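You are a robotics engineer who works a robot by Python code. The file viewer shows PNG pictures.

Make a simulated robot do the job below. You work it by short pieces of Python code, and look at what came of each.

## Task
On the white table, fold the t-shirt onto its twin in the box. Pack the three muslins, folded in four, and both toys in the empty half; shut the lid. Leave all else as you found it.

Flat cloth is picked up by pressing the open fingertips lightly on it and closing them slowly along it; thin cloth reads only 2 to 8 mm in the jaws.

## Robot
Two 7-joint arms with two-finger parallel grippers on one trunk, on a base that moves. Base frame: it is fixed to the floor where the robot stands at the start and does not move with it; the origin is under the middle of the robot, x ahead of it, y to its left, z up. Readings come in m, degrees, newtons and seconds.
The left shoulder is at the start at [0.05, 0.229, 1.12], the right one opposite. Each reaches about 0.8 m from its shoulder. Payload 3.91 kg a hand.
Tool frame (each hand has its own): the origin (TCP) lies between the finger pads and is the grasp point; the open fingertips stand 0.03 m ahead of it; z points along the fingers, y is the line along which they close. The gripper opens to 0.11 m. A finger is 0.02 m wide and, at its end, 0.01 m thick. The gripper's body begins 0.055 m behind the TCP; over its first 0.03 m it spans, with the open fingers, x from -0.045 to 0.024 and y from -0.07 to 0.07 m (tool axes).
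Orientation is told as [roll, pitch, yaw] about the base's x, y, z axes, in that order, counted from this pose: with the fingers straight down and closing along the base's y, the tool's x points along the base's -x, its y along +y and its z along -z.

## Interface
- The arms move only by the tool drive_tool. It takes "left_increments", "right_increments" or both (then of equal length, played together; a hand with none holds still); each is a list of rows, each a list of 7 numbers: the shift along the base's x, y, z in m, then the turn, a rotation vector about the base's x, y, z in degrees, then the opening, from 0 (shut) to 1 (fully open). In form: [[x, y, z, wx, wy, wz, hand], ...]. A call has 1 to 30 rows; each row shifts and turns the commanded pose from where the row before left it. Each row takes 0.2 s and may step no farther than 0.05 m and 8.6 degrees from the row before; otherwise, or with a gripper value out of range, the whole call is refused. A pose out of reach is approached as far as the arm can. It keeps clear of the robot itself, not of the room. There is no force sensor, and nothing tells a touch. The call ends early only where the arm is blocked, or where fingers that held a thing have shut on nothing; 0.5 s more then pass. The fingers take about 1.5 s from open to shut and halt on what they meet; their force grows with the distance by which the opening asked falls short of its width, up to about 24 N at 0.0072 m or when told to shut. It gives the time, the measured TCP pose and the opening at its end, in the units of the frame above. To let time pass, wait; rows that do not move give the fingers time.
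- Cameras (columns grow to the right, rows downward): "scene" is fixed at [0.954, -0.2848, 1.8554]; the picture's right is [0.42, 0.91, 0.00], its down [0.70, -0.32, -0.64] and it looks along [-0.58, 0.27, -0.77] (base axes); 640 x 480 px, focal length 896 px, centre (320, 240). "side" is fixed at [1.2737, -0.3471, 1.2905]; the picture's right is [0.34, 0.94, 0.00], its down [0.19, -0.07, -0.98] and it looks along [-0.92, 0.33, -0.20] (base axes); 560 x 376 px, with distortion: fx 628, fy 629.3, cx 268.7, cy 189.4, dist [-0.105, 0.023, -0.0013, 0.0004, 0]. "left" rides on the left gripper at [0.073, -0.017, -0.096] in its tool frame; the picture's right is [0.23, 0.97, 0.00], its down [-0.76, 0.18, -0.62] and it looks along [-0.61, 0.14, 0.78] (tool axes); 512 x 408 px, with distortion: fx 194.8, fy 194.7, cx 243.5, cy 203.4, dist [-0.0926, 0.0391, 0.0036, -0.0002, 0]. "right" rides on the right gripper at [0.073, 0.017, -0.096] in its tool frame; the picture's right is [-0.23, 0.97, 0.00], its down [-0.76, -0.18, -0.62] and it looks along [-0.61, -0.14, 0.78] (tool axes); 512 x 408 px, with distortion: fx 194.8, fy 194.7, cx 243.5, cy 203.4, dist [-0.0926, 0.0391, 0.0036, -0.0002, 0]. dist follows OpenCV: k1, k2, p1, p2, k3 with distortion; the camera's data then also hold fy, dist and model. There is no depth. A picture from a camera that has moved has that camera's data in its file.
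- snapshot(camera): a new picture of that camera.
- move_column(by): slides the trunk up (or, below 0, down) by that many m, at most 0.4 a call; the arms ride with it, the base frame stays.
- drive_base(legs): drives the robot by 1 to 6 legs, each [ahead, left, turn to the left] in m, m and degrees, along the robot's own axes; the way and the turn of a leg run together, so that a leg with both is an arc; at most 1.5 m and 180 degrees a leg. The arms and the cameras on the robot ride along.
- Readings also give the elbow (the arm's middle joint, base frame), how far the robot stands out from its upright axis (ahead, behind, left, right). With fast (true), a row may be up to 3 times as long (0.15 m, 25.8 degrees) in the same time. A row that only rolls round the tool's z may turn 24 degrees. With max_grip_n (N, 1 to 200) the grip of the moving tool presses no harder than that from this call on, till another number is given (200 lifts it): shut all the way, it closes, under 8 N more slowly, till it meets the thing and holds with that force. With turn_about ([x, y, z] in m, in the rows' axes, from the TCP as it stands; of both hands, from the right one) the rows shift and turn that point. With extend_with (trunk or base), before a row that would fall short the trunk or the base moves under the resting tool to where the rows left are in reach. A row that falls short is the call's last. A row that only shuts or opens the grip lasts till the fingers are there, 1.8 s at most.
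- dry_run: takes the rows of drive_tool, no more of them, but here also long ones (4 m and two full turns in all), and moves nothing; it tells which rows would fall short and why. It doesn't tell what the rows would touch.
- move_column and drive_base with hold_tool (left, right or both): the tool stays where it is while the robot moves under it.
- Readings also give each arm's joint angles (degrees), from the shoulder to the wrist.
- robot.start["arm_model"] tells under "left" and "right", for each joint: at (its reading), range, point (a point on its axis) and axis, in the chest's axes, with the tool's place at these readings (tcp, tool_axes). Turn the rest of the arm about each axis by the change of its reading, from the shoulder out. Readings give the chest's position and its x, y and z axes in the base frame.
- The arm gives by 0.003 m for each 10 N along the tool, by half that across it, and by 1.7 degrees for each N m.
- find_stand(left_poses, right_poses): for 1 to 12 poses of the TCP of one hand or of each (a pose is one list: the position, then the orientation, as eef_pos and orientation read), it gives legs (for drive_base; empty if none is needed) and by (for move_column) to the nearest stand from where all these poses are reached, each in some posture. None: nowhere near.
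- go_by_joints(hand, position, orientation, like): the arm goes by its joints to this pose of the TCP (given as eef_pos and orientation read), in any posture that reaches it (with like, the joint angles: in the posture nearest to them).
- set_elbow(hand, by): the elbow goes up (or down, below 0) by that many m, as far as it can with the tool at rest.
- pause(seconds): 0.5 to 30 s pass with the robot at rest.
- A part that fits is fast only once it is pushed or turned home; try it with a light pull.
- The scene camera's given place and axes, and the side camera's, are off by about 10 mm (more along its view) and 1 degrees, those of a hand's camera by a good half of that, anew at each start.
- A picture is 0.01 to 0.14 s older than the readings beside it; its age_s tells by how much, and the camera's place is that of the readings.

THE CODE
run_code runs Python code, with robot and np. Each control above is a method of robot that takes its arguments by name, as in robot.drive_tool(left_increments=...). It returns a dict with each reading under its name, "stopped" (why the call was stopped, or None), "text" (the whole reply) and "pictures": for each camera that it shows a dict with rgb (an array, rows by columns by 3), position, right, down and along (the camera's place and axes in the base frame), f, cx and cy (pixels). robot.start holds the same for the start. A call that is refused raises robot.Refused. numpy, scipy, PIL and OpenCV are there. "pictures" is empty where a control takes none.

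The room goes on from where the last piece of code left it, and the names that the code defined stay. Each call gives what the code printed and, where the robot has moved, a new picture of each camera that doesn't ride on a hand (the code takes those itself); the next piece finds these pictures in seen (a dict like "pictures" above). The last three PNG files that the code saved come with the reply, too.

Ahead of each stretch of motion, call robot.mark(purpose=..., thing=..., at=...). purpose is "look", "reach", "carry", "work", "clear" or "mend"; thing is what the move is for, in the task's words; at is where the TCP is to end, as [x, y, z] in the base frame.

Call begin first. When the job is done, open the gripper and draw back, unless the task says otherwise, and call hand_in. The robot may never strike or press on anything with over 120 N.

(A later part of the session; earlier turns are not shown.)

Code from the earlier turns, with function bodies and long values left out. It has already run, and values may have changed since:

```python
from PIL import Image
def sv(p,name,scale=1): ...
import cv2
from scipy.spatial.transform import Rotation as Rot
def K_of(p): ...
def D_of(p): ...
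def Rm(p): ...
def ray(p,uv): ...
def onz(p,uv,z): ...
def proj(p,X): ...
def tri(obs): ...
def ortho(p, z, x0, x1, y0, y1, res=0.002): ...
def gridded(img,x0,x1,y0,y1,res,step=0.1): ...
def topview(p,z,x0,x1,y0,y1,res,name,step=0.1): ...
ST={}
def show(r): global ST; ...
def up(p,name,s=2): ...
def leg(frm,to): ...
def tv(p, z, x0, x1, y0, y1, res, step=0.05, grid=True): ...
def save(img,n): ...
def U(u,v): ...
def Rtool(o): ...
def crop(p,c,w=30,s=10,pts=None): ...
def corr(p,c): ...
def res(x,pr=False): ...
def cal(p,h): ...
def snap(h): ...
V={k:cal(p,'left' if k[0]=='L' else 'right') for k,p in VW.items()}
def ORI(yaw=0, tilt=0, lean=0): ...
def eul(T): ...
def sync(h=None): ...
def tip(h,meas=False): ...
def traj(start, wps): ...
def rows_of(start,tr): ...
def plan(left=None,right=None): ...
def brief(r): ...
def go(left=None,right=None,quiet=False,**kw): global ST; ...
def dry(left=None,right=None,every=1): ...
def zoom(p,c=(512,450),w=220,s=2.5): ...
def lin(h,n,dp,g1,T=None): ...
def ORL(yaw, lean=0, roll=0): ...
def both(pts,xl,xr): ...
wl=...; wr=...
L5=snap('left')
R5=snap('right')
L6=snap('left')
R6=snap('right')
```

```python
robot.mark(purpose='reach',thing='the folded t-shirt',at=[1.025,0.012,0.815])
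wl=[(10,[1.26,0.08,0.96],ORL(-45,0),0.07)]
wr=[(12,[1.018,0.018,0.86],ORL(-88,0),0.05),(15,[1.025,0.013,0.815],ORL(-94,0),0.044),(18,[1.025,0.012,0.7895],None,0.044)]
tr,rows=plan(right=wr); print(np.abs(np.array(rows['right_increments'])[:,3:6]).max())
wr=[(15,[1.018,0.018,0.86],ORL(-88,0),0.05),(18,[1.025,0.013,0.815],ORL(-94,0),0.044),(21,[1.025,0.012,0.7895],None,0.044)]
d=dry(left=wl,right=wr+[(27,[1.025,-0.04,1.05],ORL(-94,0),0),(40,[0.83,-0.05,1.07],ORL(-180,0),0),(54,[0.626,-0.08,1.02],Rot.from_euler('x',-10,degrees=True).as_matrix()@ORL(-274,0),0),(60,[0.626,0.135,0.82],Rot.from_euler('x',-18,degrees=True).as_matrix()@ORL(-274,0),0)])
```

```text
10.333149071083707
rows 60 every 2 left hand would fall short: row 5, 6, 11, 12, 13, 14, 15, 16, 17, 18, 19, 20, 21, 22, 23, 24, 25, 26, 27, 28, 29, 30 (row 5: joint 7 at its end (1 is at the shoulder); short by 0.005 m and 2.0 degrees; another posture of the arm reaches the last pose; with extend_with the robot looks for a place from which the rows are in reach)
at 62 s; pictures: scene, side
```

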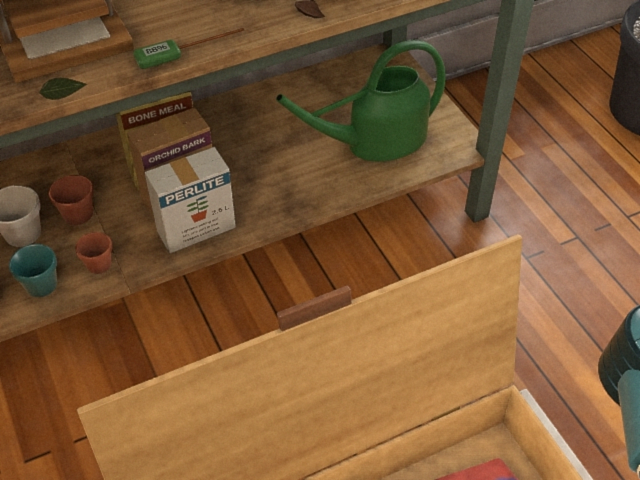

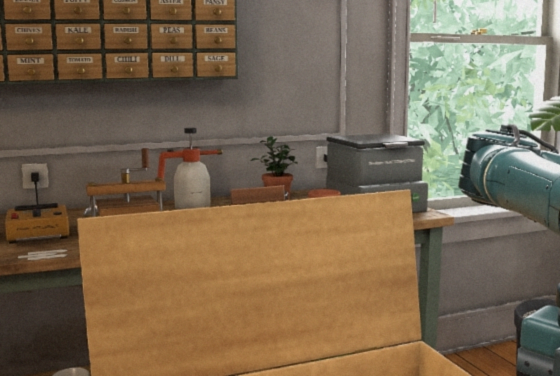

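```python
go(left=[(10,[1.26,0.08,0.96],ORL(-25,0),0.07)],right=wr)
L5=snap('left');R5=snap('right')
save(np.hstack([zoom(L5,c=(800,500),s=3),zoom(R5,w=300,s=2.2)]),'a.png')
```

```text
t=66.5 stopped=None
 left tip [1.2602 0.0806 0.9589] (cmd [1.26 0.08 0.96]) ori [-0.1, -0.1, -114.8] grip 0.0696 elbow [1.4729, 0.2921, 1.1871] q [113.2, 57.0, -108.5, 107.5, -77.6, 87.4, -156.1]
 right tip [1.0255 0.0106 0.7935] (cmd [1.025  0.012  0.7895]) ori [0.5, 0.0, 175.9] grip 0.0428 elbow [0.776, 0.1611, 1.0879] q [84.9, 1.5, -103.5, 64.5, -89.2, 75.3, -22.7]
at 67 s; pictures: scene, side, a.png
```

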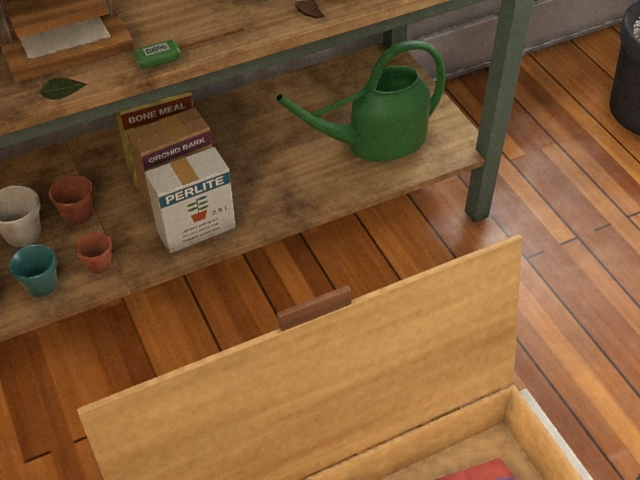

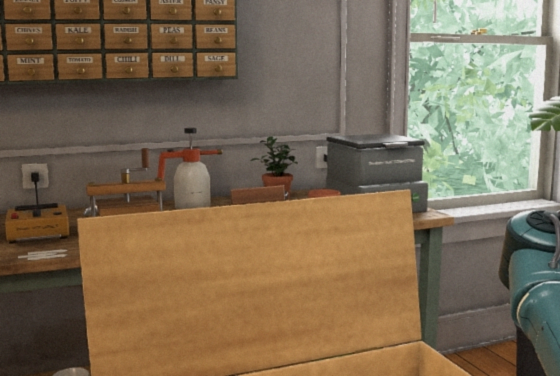

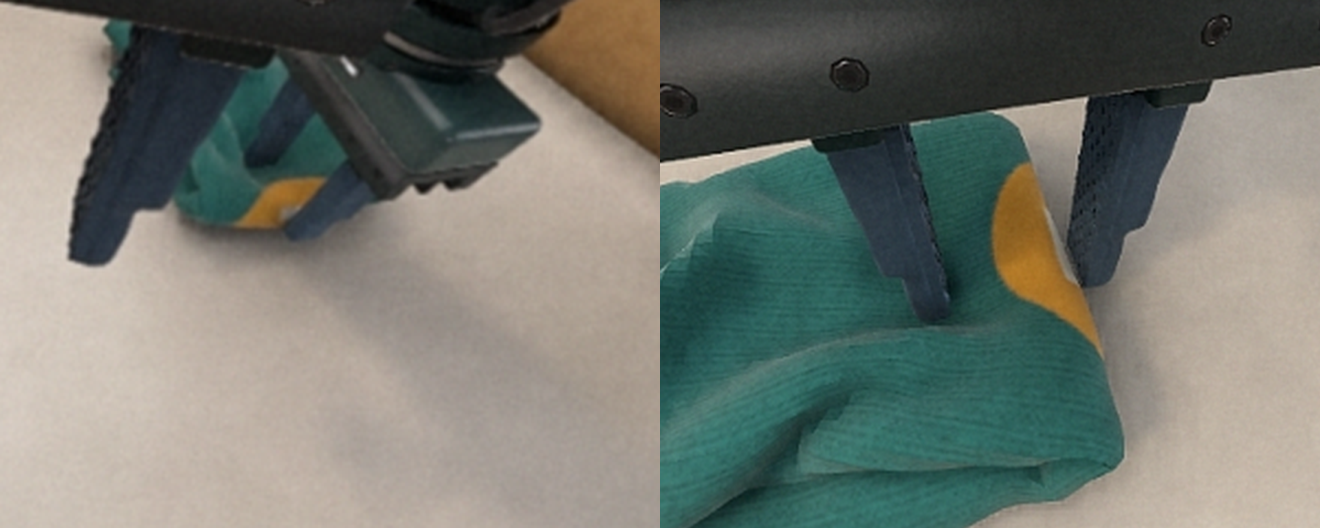

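```python
robot.mark(purpose='carry',thing='the folded t-shirt',at=[0.626,0.135,0.85])
wr=[(i,p+np.array([0,0,0.002]),T,g) for i,p,T,g in lin('right',8,[-0.0015,-0.016,0],0)]+[(9,None,None,0)]
go(right=wr)
R5=snap('right'); L5=snap('left')
save(np.hstack([zoom(L5,c=(800,500),s=3),zoom(R5,w=300,s=2.2)]),'a.png')
```

```text
t=68.9 stopped=None
 left tip [1.2603 0.0805 0.959 ] (cmd [1.26 0.08 0.96]) ori [-0.1, -0.1, -114.8] grip 0.0696 elbow [1.4729, 0.2921, 1.1871] q [113.3, 57.0, -108.5, 107.5, -77.6, 87.5, -156.2]
 right tip [ 1.0248 -0.0044  0.7941] (cmd [ 1.0235 -0.004   0.7915]) ori [0.4, 0.2, 176.0] grip 0.0080 elbow [0.7829, 0.1621, 1.0859] q [84.5, 0.2, -102.9, 59.7, -88.5, 75.7, -26.5]
at 69 s; pictures: scene, side, a.png
```

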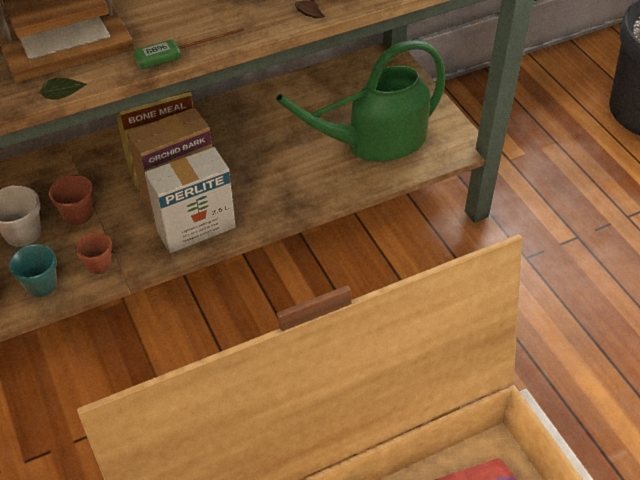

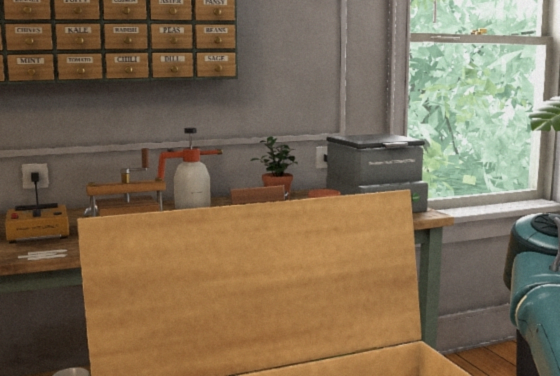

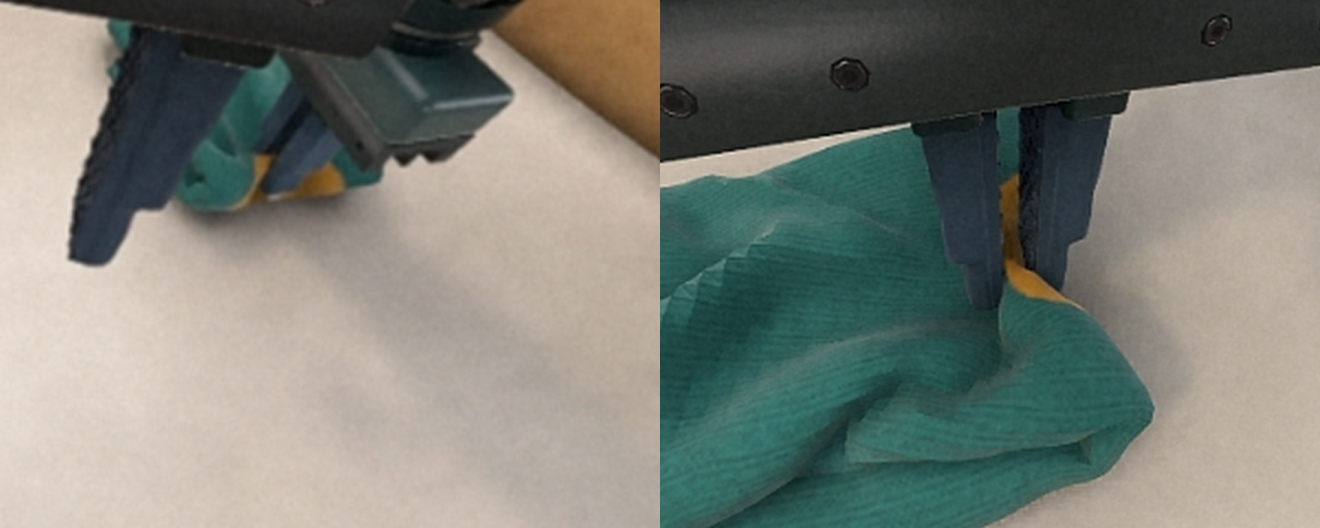

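```python
go(right=[(3,[1.024,-0.008,0.83],None,None),(8,[1.022,-0.04,0.93],None,None),(13,[1.0,-0.04,1.04],ORL(-110,0),None)])
R5=snap('right'); L5=snap('left')
up(L5,'a.png');up(R5,'b.png')
```

```text
t=75.3 stopped=None
 left tip [1.2602 0.0799 0.9587] (cmd [1.26 0.08 0.96]) ori [-0.2, 0.0, -114.8] grip 0.0696 elbow [1.4729, 0.2931, 1.1869] q [113.3, 57.0, -108.5, 107.5, -77.6, 87.5, -156.2]
 right tip [ 0.9998 -0.0404  1.0403] (cmd [ 1.   -0.04  1.04]) ori [-0.1, 0.3, 160.1] grip 0.0072 elbow [0.7939, 0.1729, 1.2048] q [106.1, -1.7, -91.7, 45.4, -76.7, 99.5, -22.5]
at 76 s; pictures: scene, side, a.png, b.png
```

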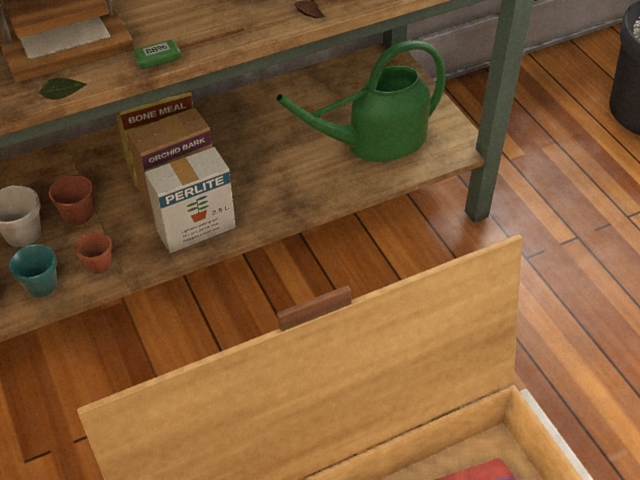

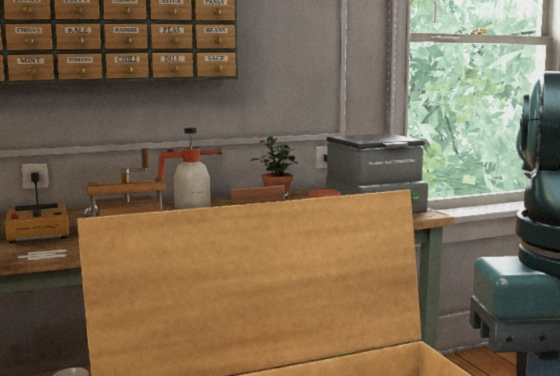

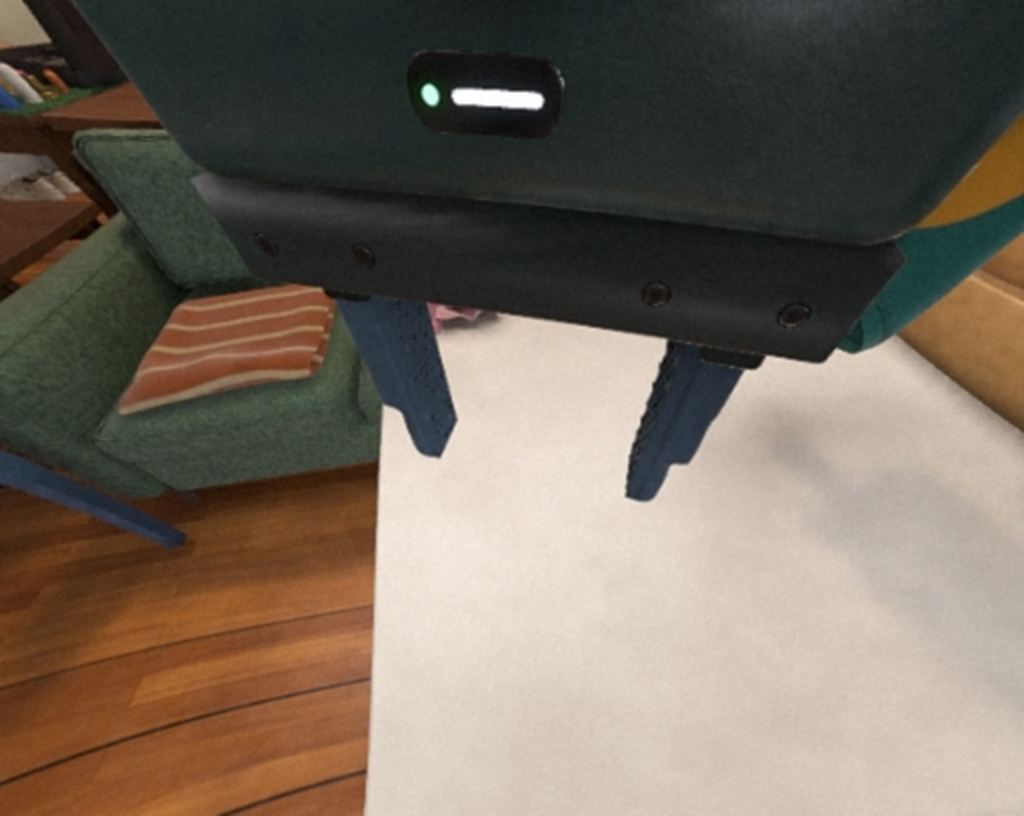

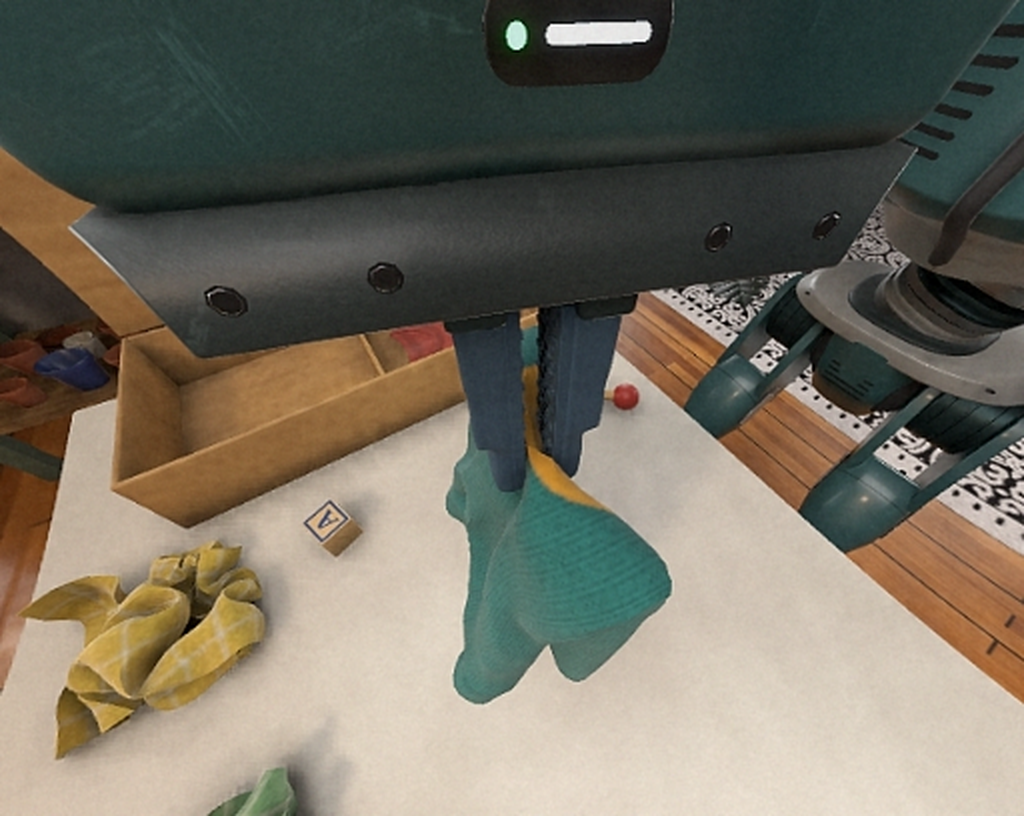

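```python
RY1=R5
def RX(a): return Rot.from_euler('x',a,degrees=True).as_matrix()
def RYm(a): return Rot.from_euler('y',a,degrees=True).as_matrix()
def RZ(a): return Rot.from_euler('z',a,degrees=True).as_matrix()
wr=[(9,[0.86,-0.06,1.075],ORL(-170,0),None),(18,[0.70,-0.09,1.075],RX(-6)@ORL(-232,0),None),(25,[0.63,-0.105,1.01],RX(-10)@ORL(-272,0),None)]
d=dry(right=wr)
if 'every row' in d['text']:
    go(right=wr)
    R5=snap('right'); up(R5,'b.png')
    S=snap('side'); sv(S,'a.png',2)
```

```text
rows 25 every 1 every row is in reach
t=82.9 stopped=None
 left tip [1.2602 0.0799 0.9587] (cmd [1.26 0.08 0.96]) ori [-0.2, 0.0, -114.8] grip 0.0696 elbow [1.4729, 0.2931, 1.1869] q [113.3, 57.0, -108.4, 107.5, -77.5, 87.6, -156.2]
 right tip [ 0.6295 -0.106   1.0095] (cmd [ 0.63  -0.105  1.01 ]) ori [-9.9, -0.3, -1.9] grip 0.0064 elbow [0.5879, 0.2281, 1.195] q [108.6, 38.4, -106.8, 52.1, -77.5, 85.3, 103.7]
at 84 s; pictures: scene, side, b.png, a.png
```

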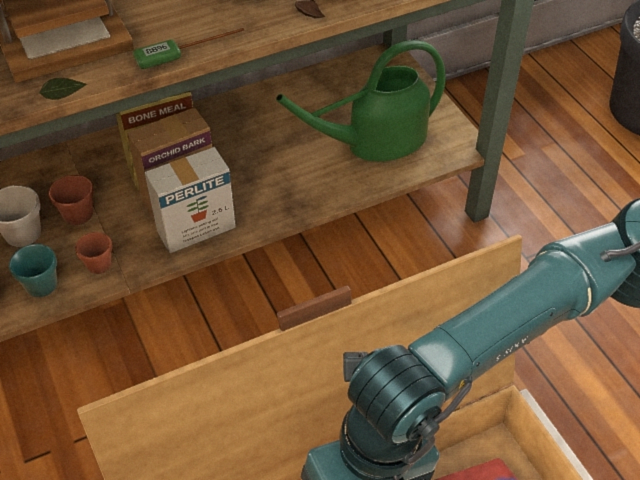

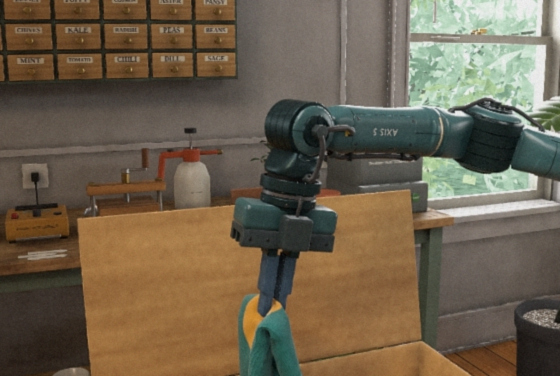

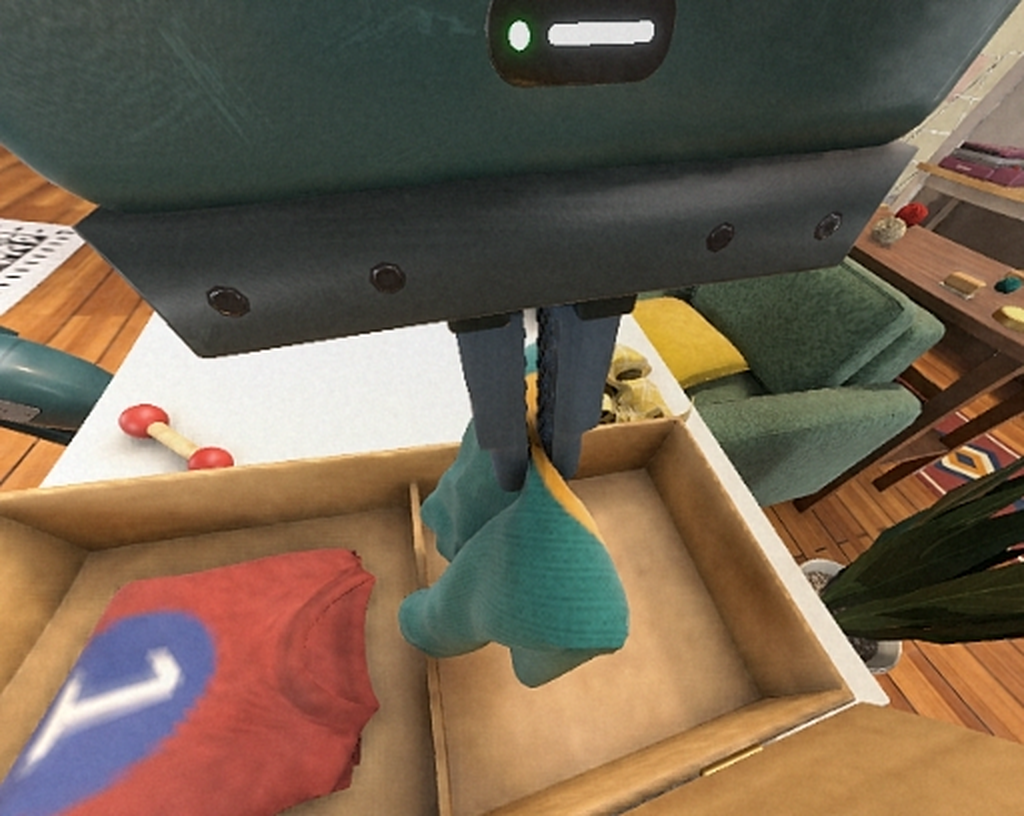

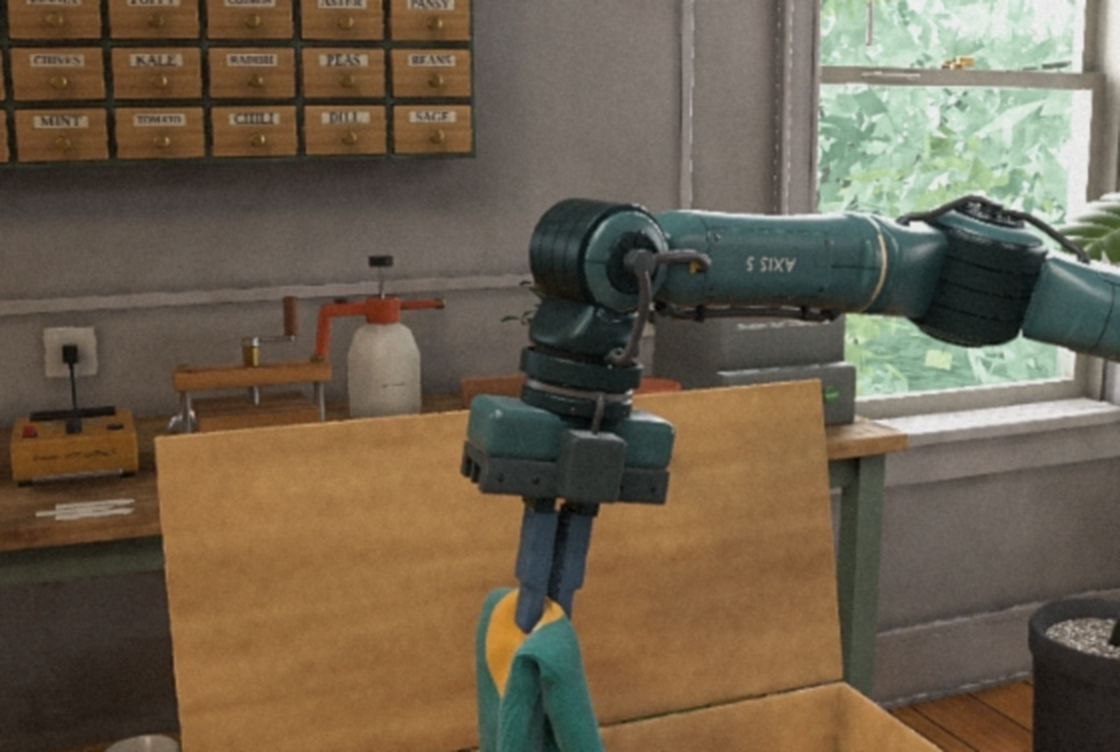

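```python
for z in (0.82,0.84,0.86): print(z,onz(R5,U(402,618),z).round(3),onz(R5,U(530,686),z).round(3),onz(R5,U(425,510),z).round(3))
print('divider top',tri([(R5,U(414,484)),(V['L1'],(56,165))]))
save(tv(R5,0.80,0.48,0.80,-0.35,0.25,0.0008),'c.png')
T=lambda a: RX(-a)@ORL(-272,0)
wr=[(4,[0.628,-0.135,0.985],T(12),None),(7,[0.628,-0.11,0.965],T(14),None),(13,[0.628,-0.01,0.945],T(20),None),(17,[0.628,0.055,0.905],T(22),None)]
d=dry(right=wr)
if 'every row' in d['text']:
    go(right=wr)
    R5=snap('right'); up(R5,'b.png')
```

```text
0.82 [ 0.628 -0.043  0.82 ] [ 0.567 -0.12   0.82 ] [ 0.707 -0.068  0.82 ]
0.84 [ 0.623 -0.045  0.84 ] [ 0.566 -0.117  0.84 ] [ 0.698 -0.067  0.84 ]
0.86 [ 0.619 -0.046  0.86 ] [ 0.565 -0.113  0.86 ] [ 0.688 -0.067  0.86 ]
divider top (array([ 0.73743011, -0.06039817,  0.81863491]), [1.8, 1.1])
rows 17 every 1 every row is in reach
t=89.0 stopped=None
 left tip [1.2603 0.0798 0.9585] (cmd [1.26 0.08 0.96]) ori [-0.2, 0.0, -114.8] grip 0.0696 elbow [1.4729, 0.2931, 1.1869] q [113.3, 57.0, -108.5, 107.5, -77.6, 87.5, -156.2]
 right tip [0.6282 0.054  0.9046] (cmd [0.628 0.055 0.905]) ori [-21.9, -0.6, -2.0] grip 0.0060 elbow [0.468, 0.388, 1.14] q [108.4, 77.4, -112.9, 115.0, -102.5, 66.7, 132.1]
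at 89 s; pictures: scene, side, c.png, b.png
```

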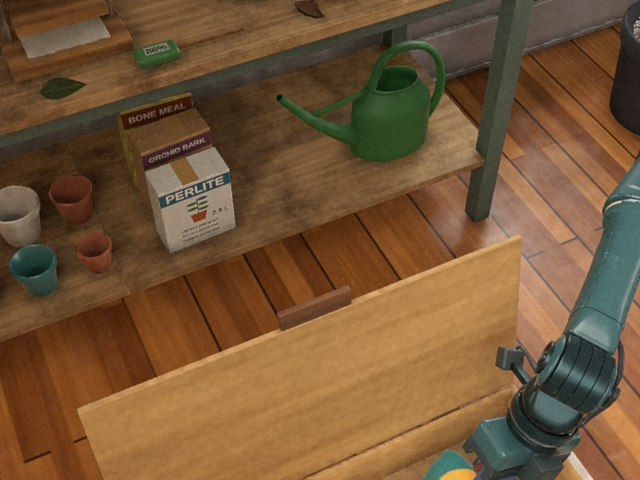

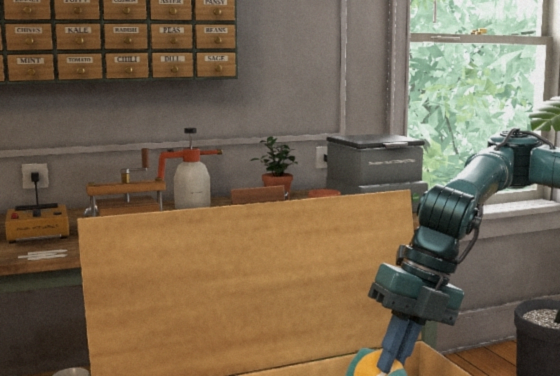

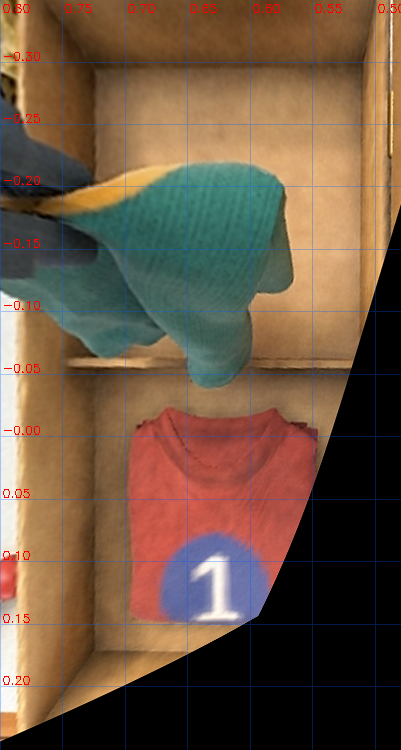

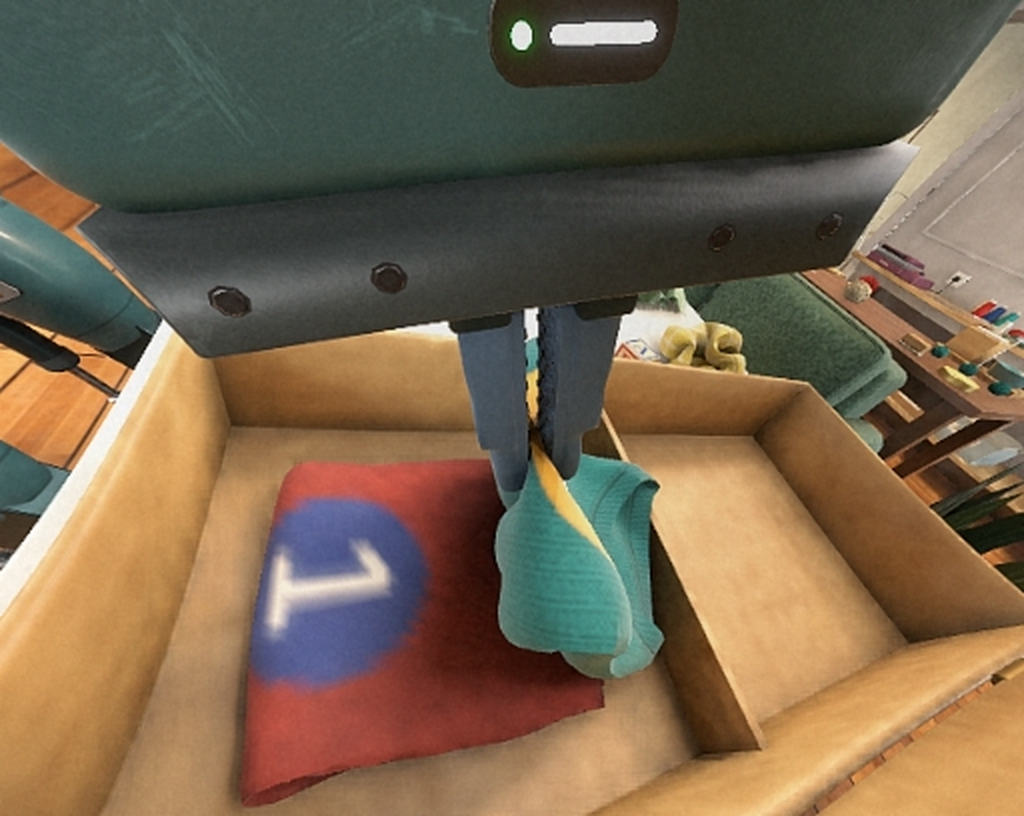

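```python
for z in (0.805,0.82): print(z,onz(R5,U(657,485),z).round(3),onz(R5,U(663,640),z).round(3),onz(R5,U(612,675),z).round(3))
print('twin',[onz(R5,U(*q),0.797).round(3) for q in ((297,463),(245,805),(604,707))])
wr=[(4,[0.628,0.105,0.87],T(22),None),(8,[0.628,0.132,0.83],T(20),None)]
go(right=wr)
R5=snap('right'); up(R5,'b.png'); save(tv(R5,0.815,0.48,0.80,-0.15,0.25,0.0006),'c.png')
```

```text
0.805 [ 0.664 -0.105  0.805] [ 0.564 -0.051  0.805] [ 0.556 -0.01   0.805]
0.82 [ 0.657 -0.089  0.82 ] [ 0.563 -0.039  0.82 ] [ 0.556 -0.001  0.82 ]
twin [array([0.696, 0.14 , 0.797]), array([0.555, 0.144, 0.797]), array([ 0.544, -0.005,  0.797])]
t=91.5 stopped=None
 left tip [1.2602 0.0799 0.9587] (cmd [1.26 0.08 0.96]) ori [-0.2, 0.0, -114.8] grip 0.0696 elbow [1.4729, 0.2931, 1.1869] q [113.3, 57.0, -108.5, 107.5, -77.6, 87.5, -156.2]
 right tip [0.6281 0.1307 0.8302] (cmd [0.628 0.132 0.83 ]) ori [-20.0, -0.8, -2.0] grip 0.0064 elbow [0.4581, 0.4411, 1.1159] q [99.4, 87.7, -117.4, 126.7, -115.3, 60.5, 137.5]
at 92 s; pictures: scene, side, b.png, c.png
```

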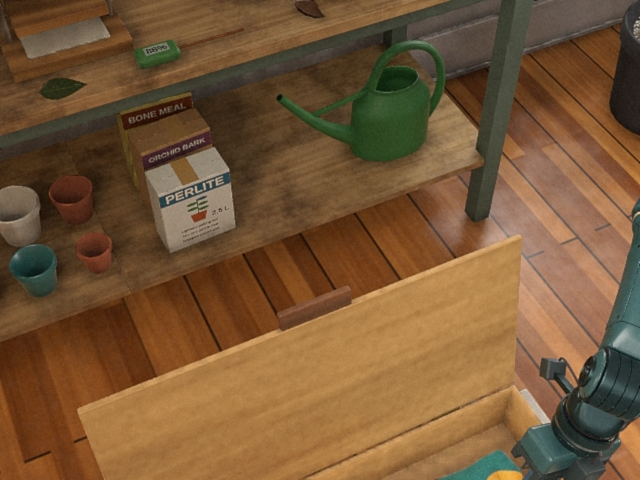

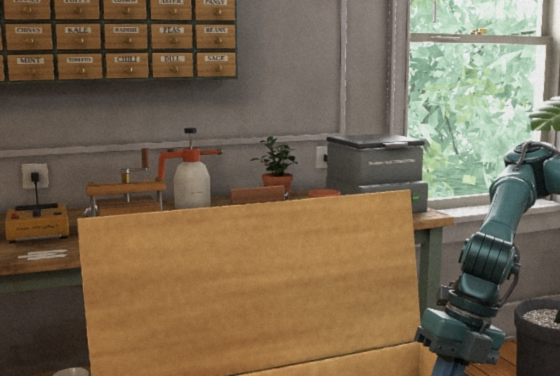

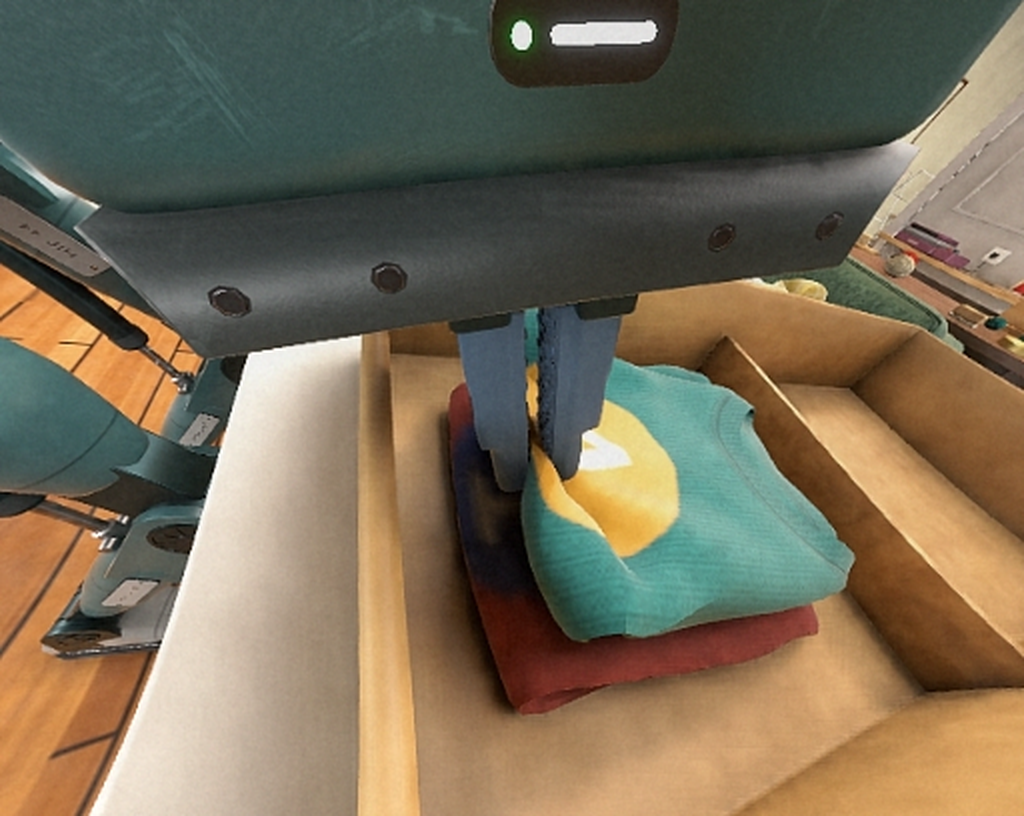

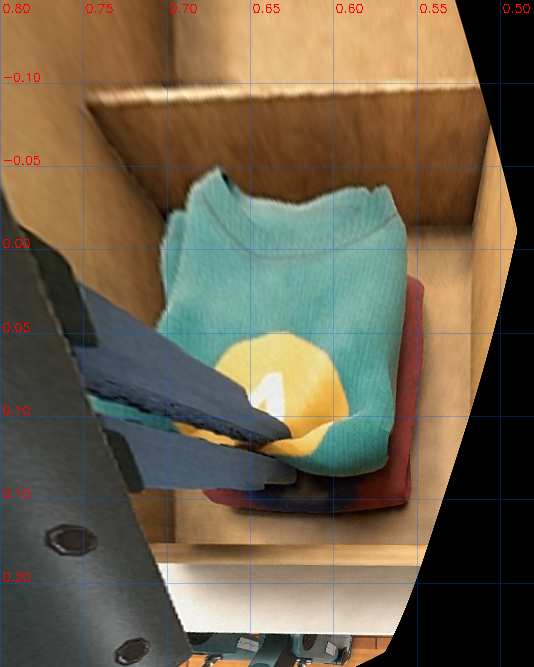

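```python
go(right=[(2,[0.624,0.135,0.828],None,None),(3,[0.624,0.1355,0.829],None,0.014),(5,[0.624,0.137,0.834],None,0.024),(9,[0.626,0.15,0.885],None,0.026)],quiet=True)
robot.mark(purpose='clear',thing='the folded t-shirt',at=[0.70,0.10,1.05])
go(right=[(4,[0.645,0.15,0.96],RX(-14)@ORL(-255,0),0.04),(14,[0.70,0.10,1.03],ORL(-185,0),0.07)])
R5=snap('right'); up(R5,'b.png'); save(tv(R5,0.815,0.48,0.80,-0.15,0.25,0.0006),'c.png')
```

```text
t=100.3 stopped=None
 left tip [1.2601 0.0799 0.9586] (cmd [1.26 0.08 0.96]) ori [-0.2, 0.0, -114.8] grip 0.0696 elbow [1.4731, 0.292, 1.1869] q [113.3, 57.0, -108.5, 107.5, -77.6, 87.5, -156.1]
 right tip [0.7005 0.0992 1.0298] (cmd [0.7  0.1  1.03]) ori [-0.1, 0.0, 85.3] grip 0.0704 elbow [0.5049, 0.3219, 1.1959] q [117.9, 60.8, -100.9, 106.2, -73.2, 99.2, 49.7]
at 100 s; pictures: scene, side, b.png, c.png
```

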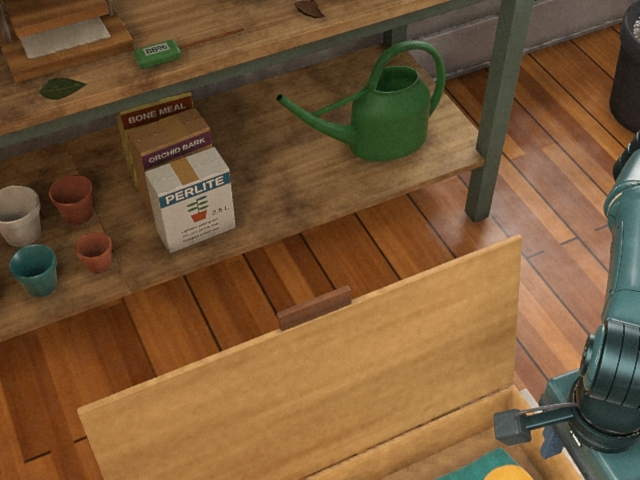

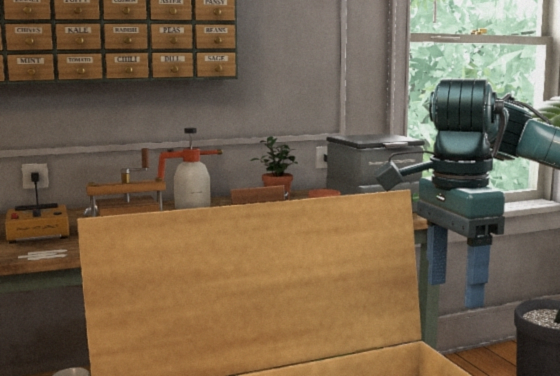

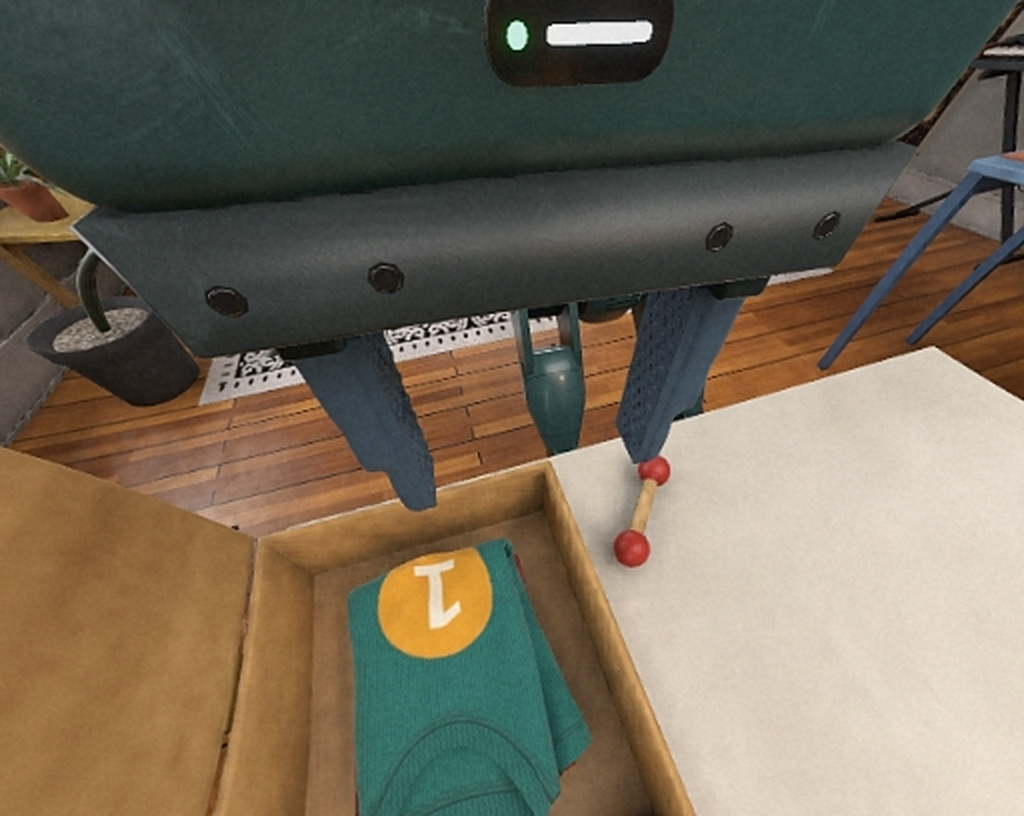

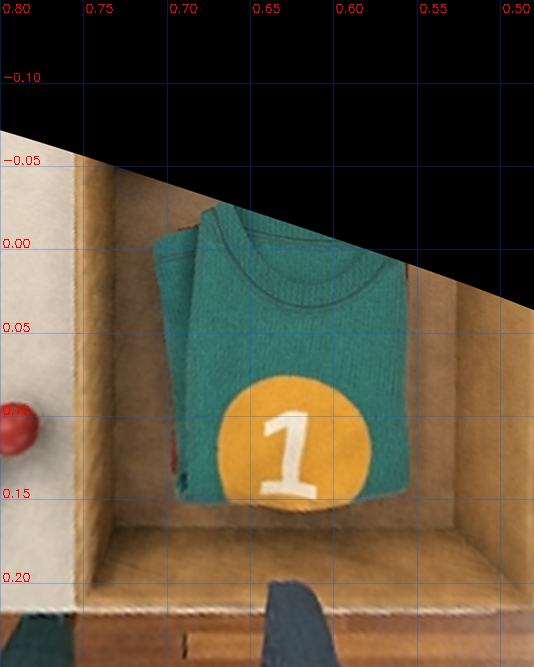

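```python
robot.mark(purpose='reach',thing='the green muslin',at=[1.08,-0.22,0.85])
r=robot.drive_base(legs=[leg(ST['robot x, y, heading'],[1.05,0.445,-90])]); show(r); sync()
wr=[(14,[0.86,-0.06,1.0],ORL(-85,0),0.09),(26,[0.95,-0.13,0.93],ORL(5,0),0.11)]
wl=[(12,None,None,None),(26,[1.21,-0.13,0.93],ORL(0,0),0.11)]
wl=[(14,[1.21,-0.13,0.93],ORL(0,0),0.11)]
d=dry(left=wl,right=wr)
if 'every row' in d['text']:
    go(left=wl,right=wr)
L7=snap('left');R7=snap('right')
up(L7,'a.png');up(R7,'b.png')
```

```text
{'stopped': None, 'clock': 101.7, 'left_eef_pos': [1.3183, 0.0117, 0.9888], 'left_orientation': [-0.2, 0.0, -114.3], 'left_grip_width': 0.0696, 'right_eef_pos': [0.7574, 0.0257, 1.0594], 'right_orientation': [-0.1, 0.1, 85.6], 'right_grip_width': 0.0704, 'robot x, y, heading': [1.0516, 0.4461, -89.7], 'chest position': [1.0496, 0.4476, 1.1201]}
rows 26 every 1 every row is in reach
t=107.3 stopped=None
 left tip [ 1.21   -0.1297  0.9304] (cmd [ 1.21 -0.13  0.93]) ori [-0.1, -0.2, -89.9] grip 0.1100 elbow [1.3872, 0.1131, 1.1789] q [102.9, 23.7, -107.9, 66.4, -74.1, 83.2, -140.2]
 right tip [ 0.9498 -0.1307  0.9297] (cmd [ 0.95 -0.13  0.93]) ori [-0.1, 0.3, -84.9] grip 0.1084 elbow [0.7531, 0.0952, 1.1461] q [95.0, 16.4, -93.5, 61.2, -84.7, 90.7, -140.3]
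at 107 s; pictures: scene, side, a.png, b.png
```

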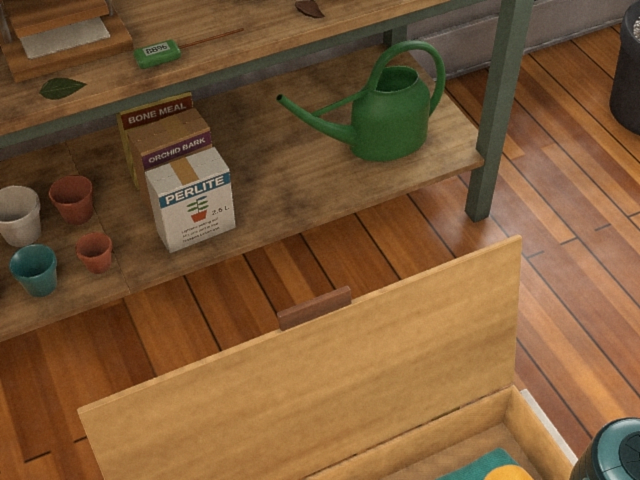

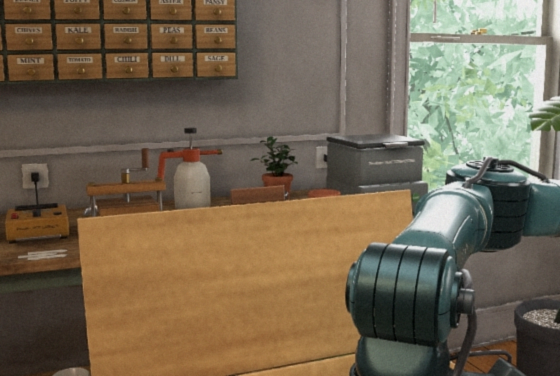

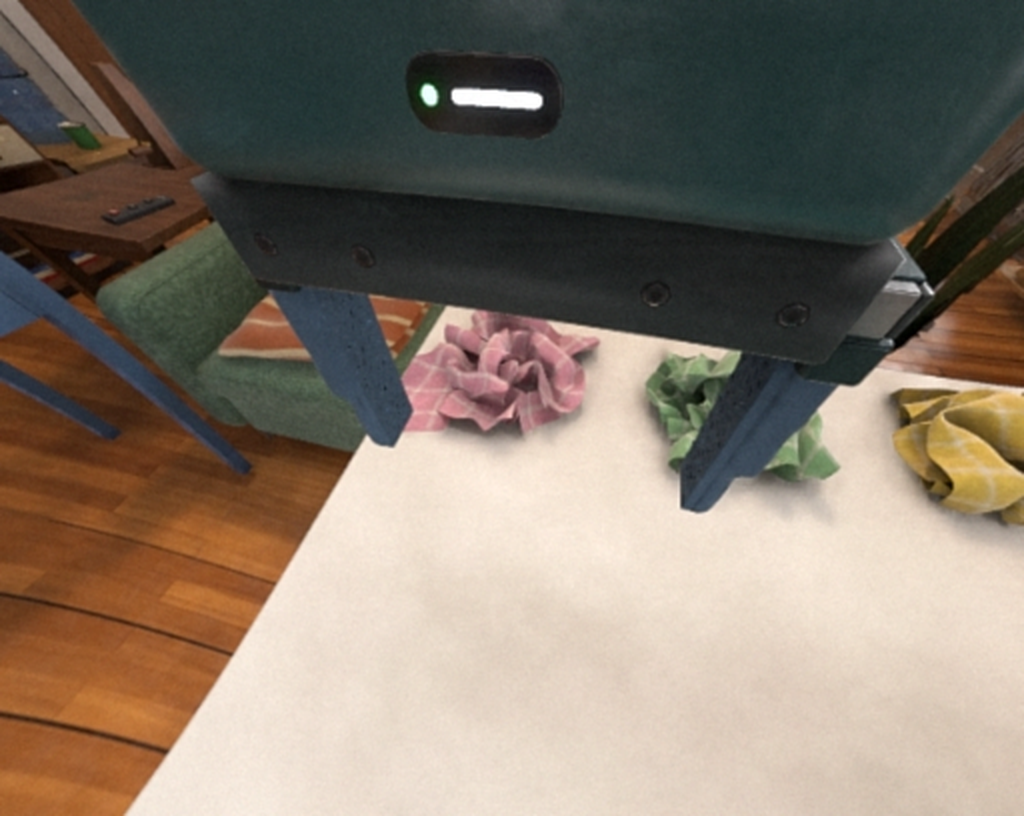

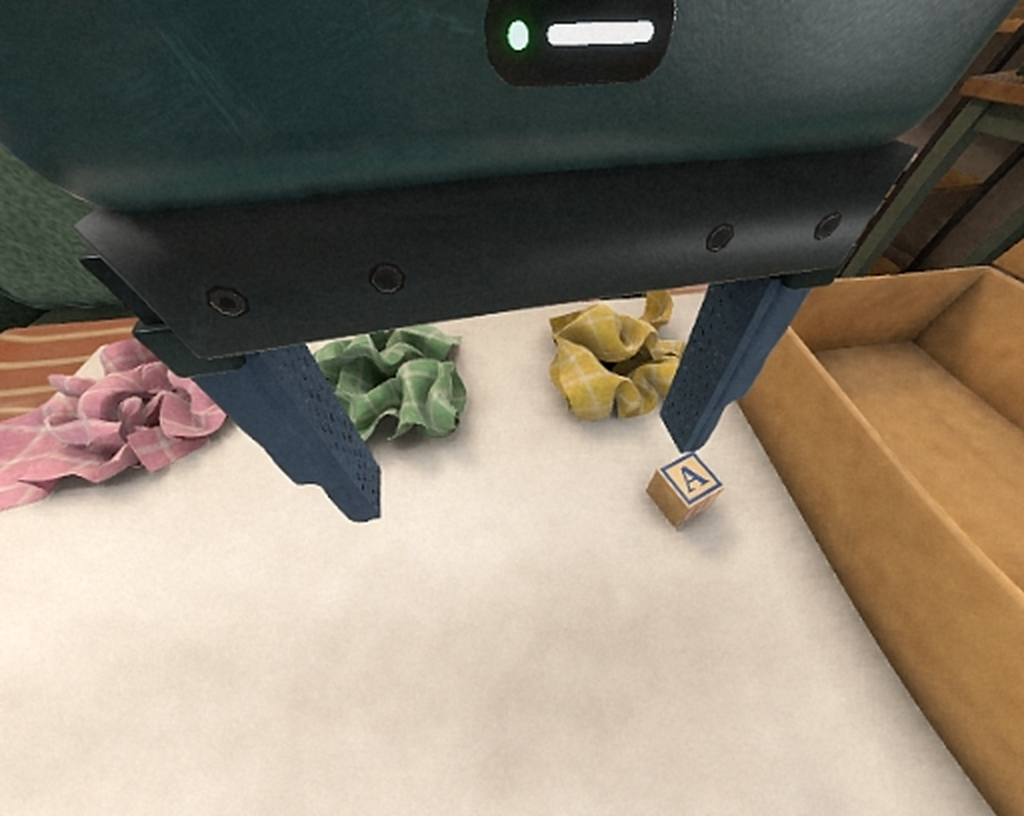

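```python
def zz(p,x0,y0,x1,y1,s=4):
    # crop given in upright 2x pixels, with ticks
    im=Image.fromarray(np.rot90(p['rgb'],2)).resize((int((x1-x0)*s),int((y1-y0)*s)),Image.BICUBIC,box=(x0/2,y0/2,x1/2,y1/2)); a=np.array(im)
    for u in range(int(np.ceil(x0/20)*20),x1,20):
        c=int((u+0.5-x0)*s); cv2.line(a,(c,0),(c,6),(0,0,255),1); cv2.putText(a,str(u),(c-12,18),0,0.38,(0,0,255),1)
    for v in range(int(np.ceil(y0/20)*20),y1,20):
        c=int((v+0.5-y0)*s); cv2.line(a,(0,c),(6,c),(0,0,255),1); cv2.putText(a,str(v),(8,c+4),0,0.38,(0,0,255),1)
    return a
save(np.vstack([zz(L7,380,295,700,455,4),zz(L7,620,340,940,500,4)]),'a.png')
save(np.vstack([zz(R7,300,305,500,455,4),zz(R7,520,280,720,430,4)]),'b.png')
save(zz(RY1,0,520,320,816,3.5),'c.png')
```

```text
at 107 s; pictures: a.png, b.png, c.png
```

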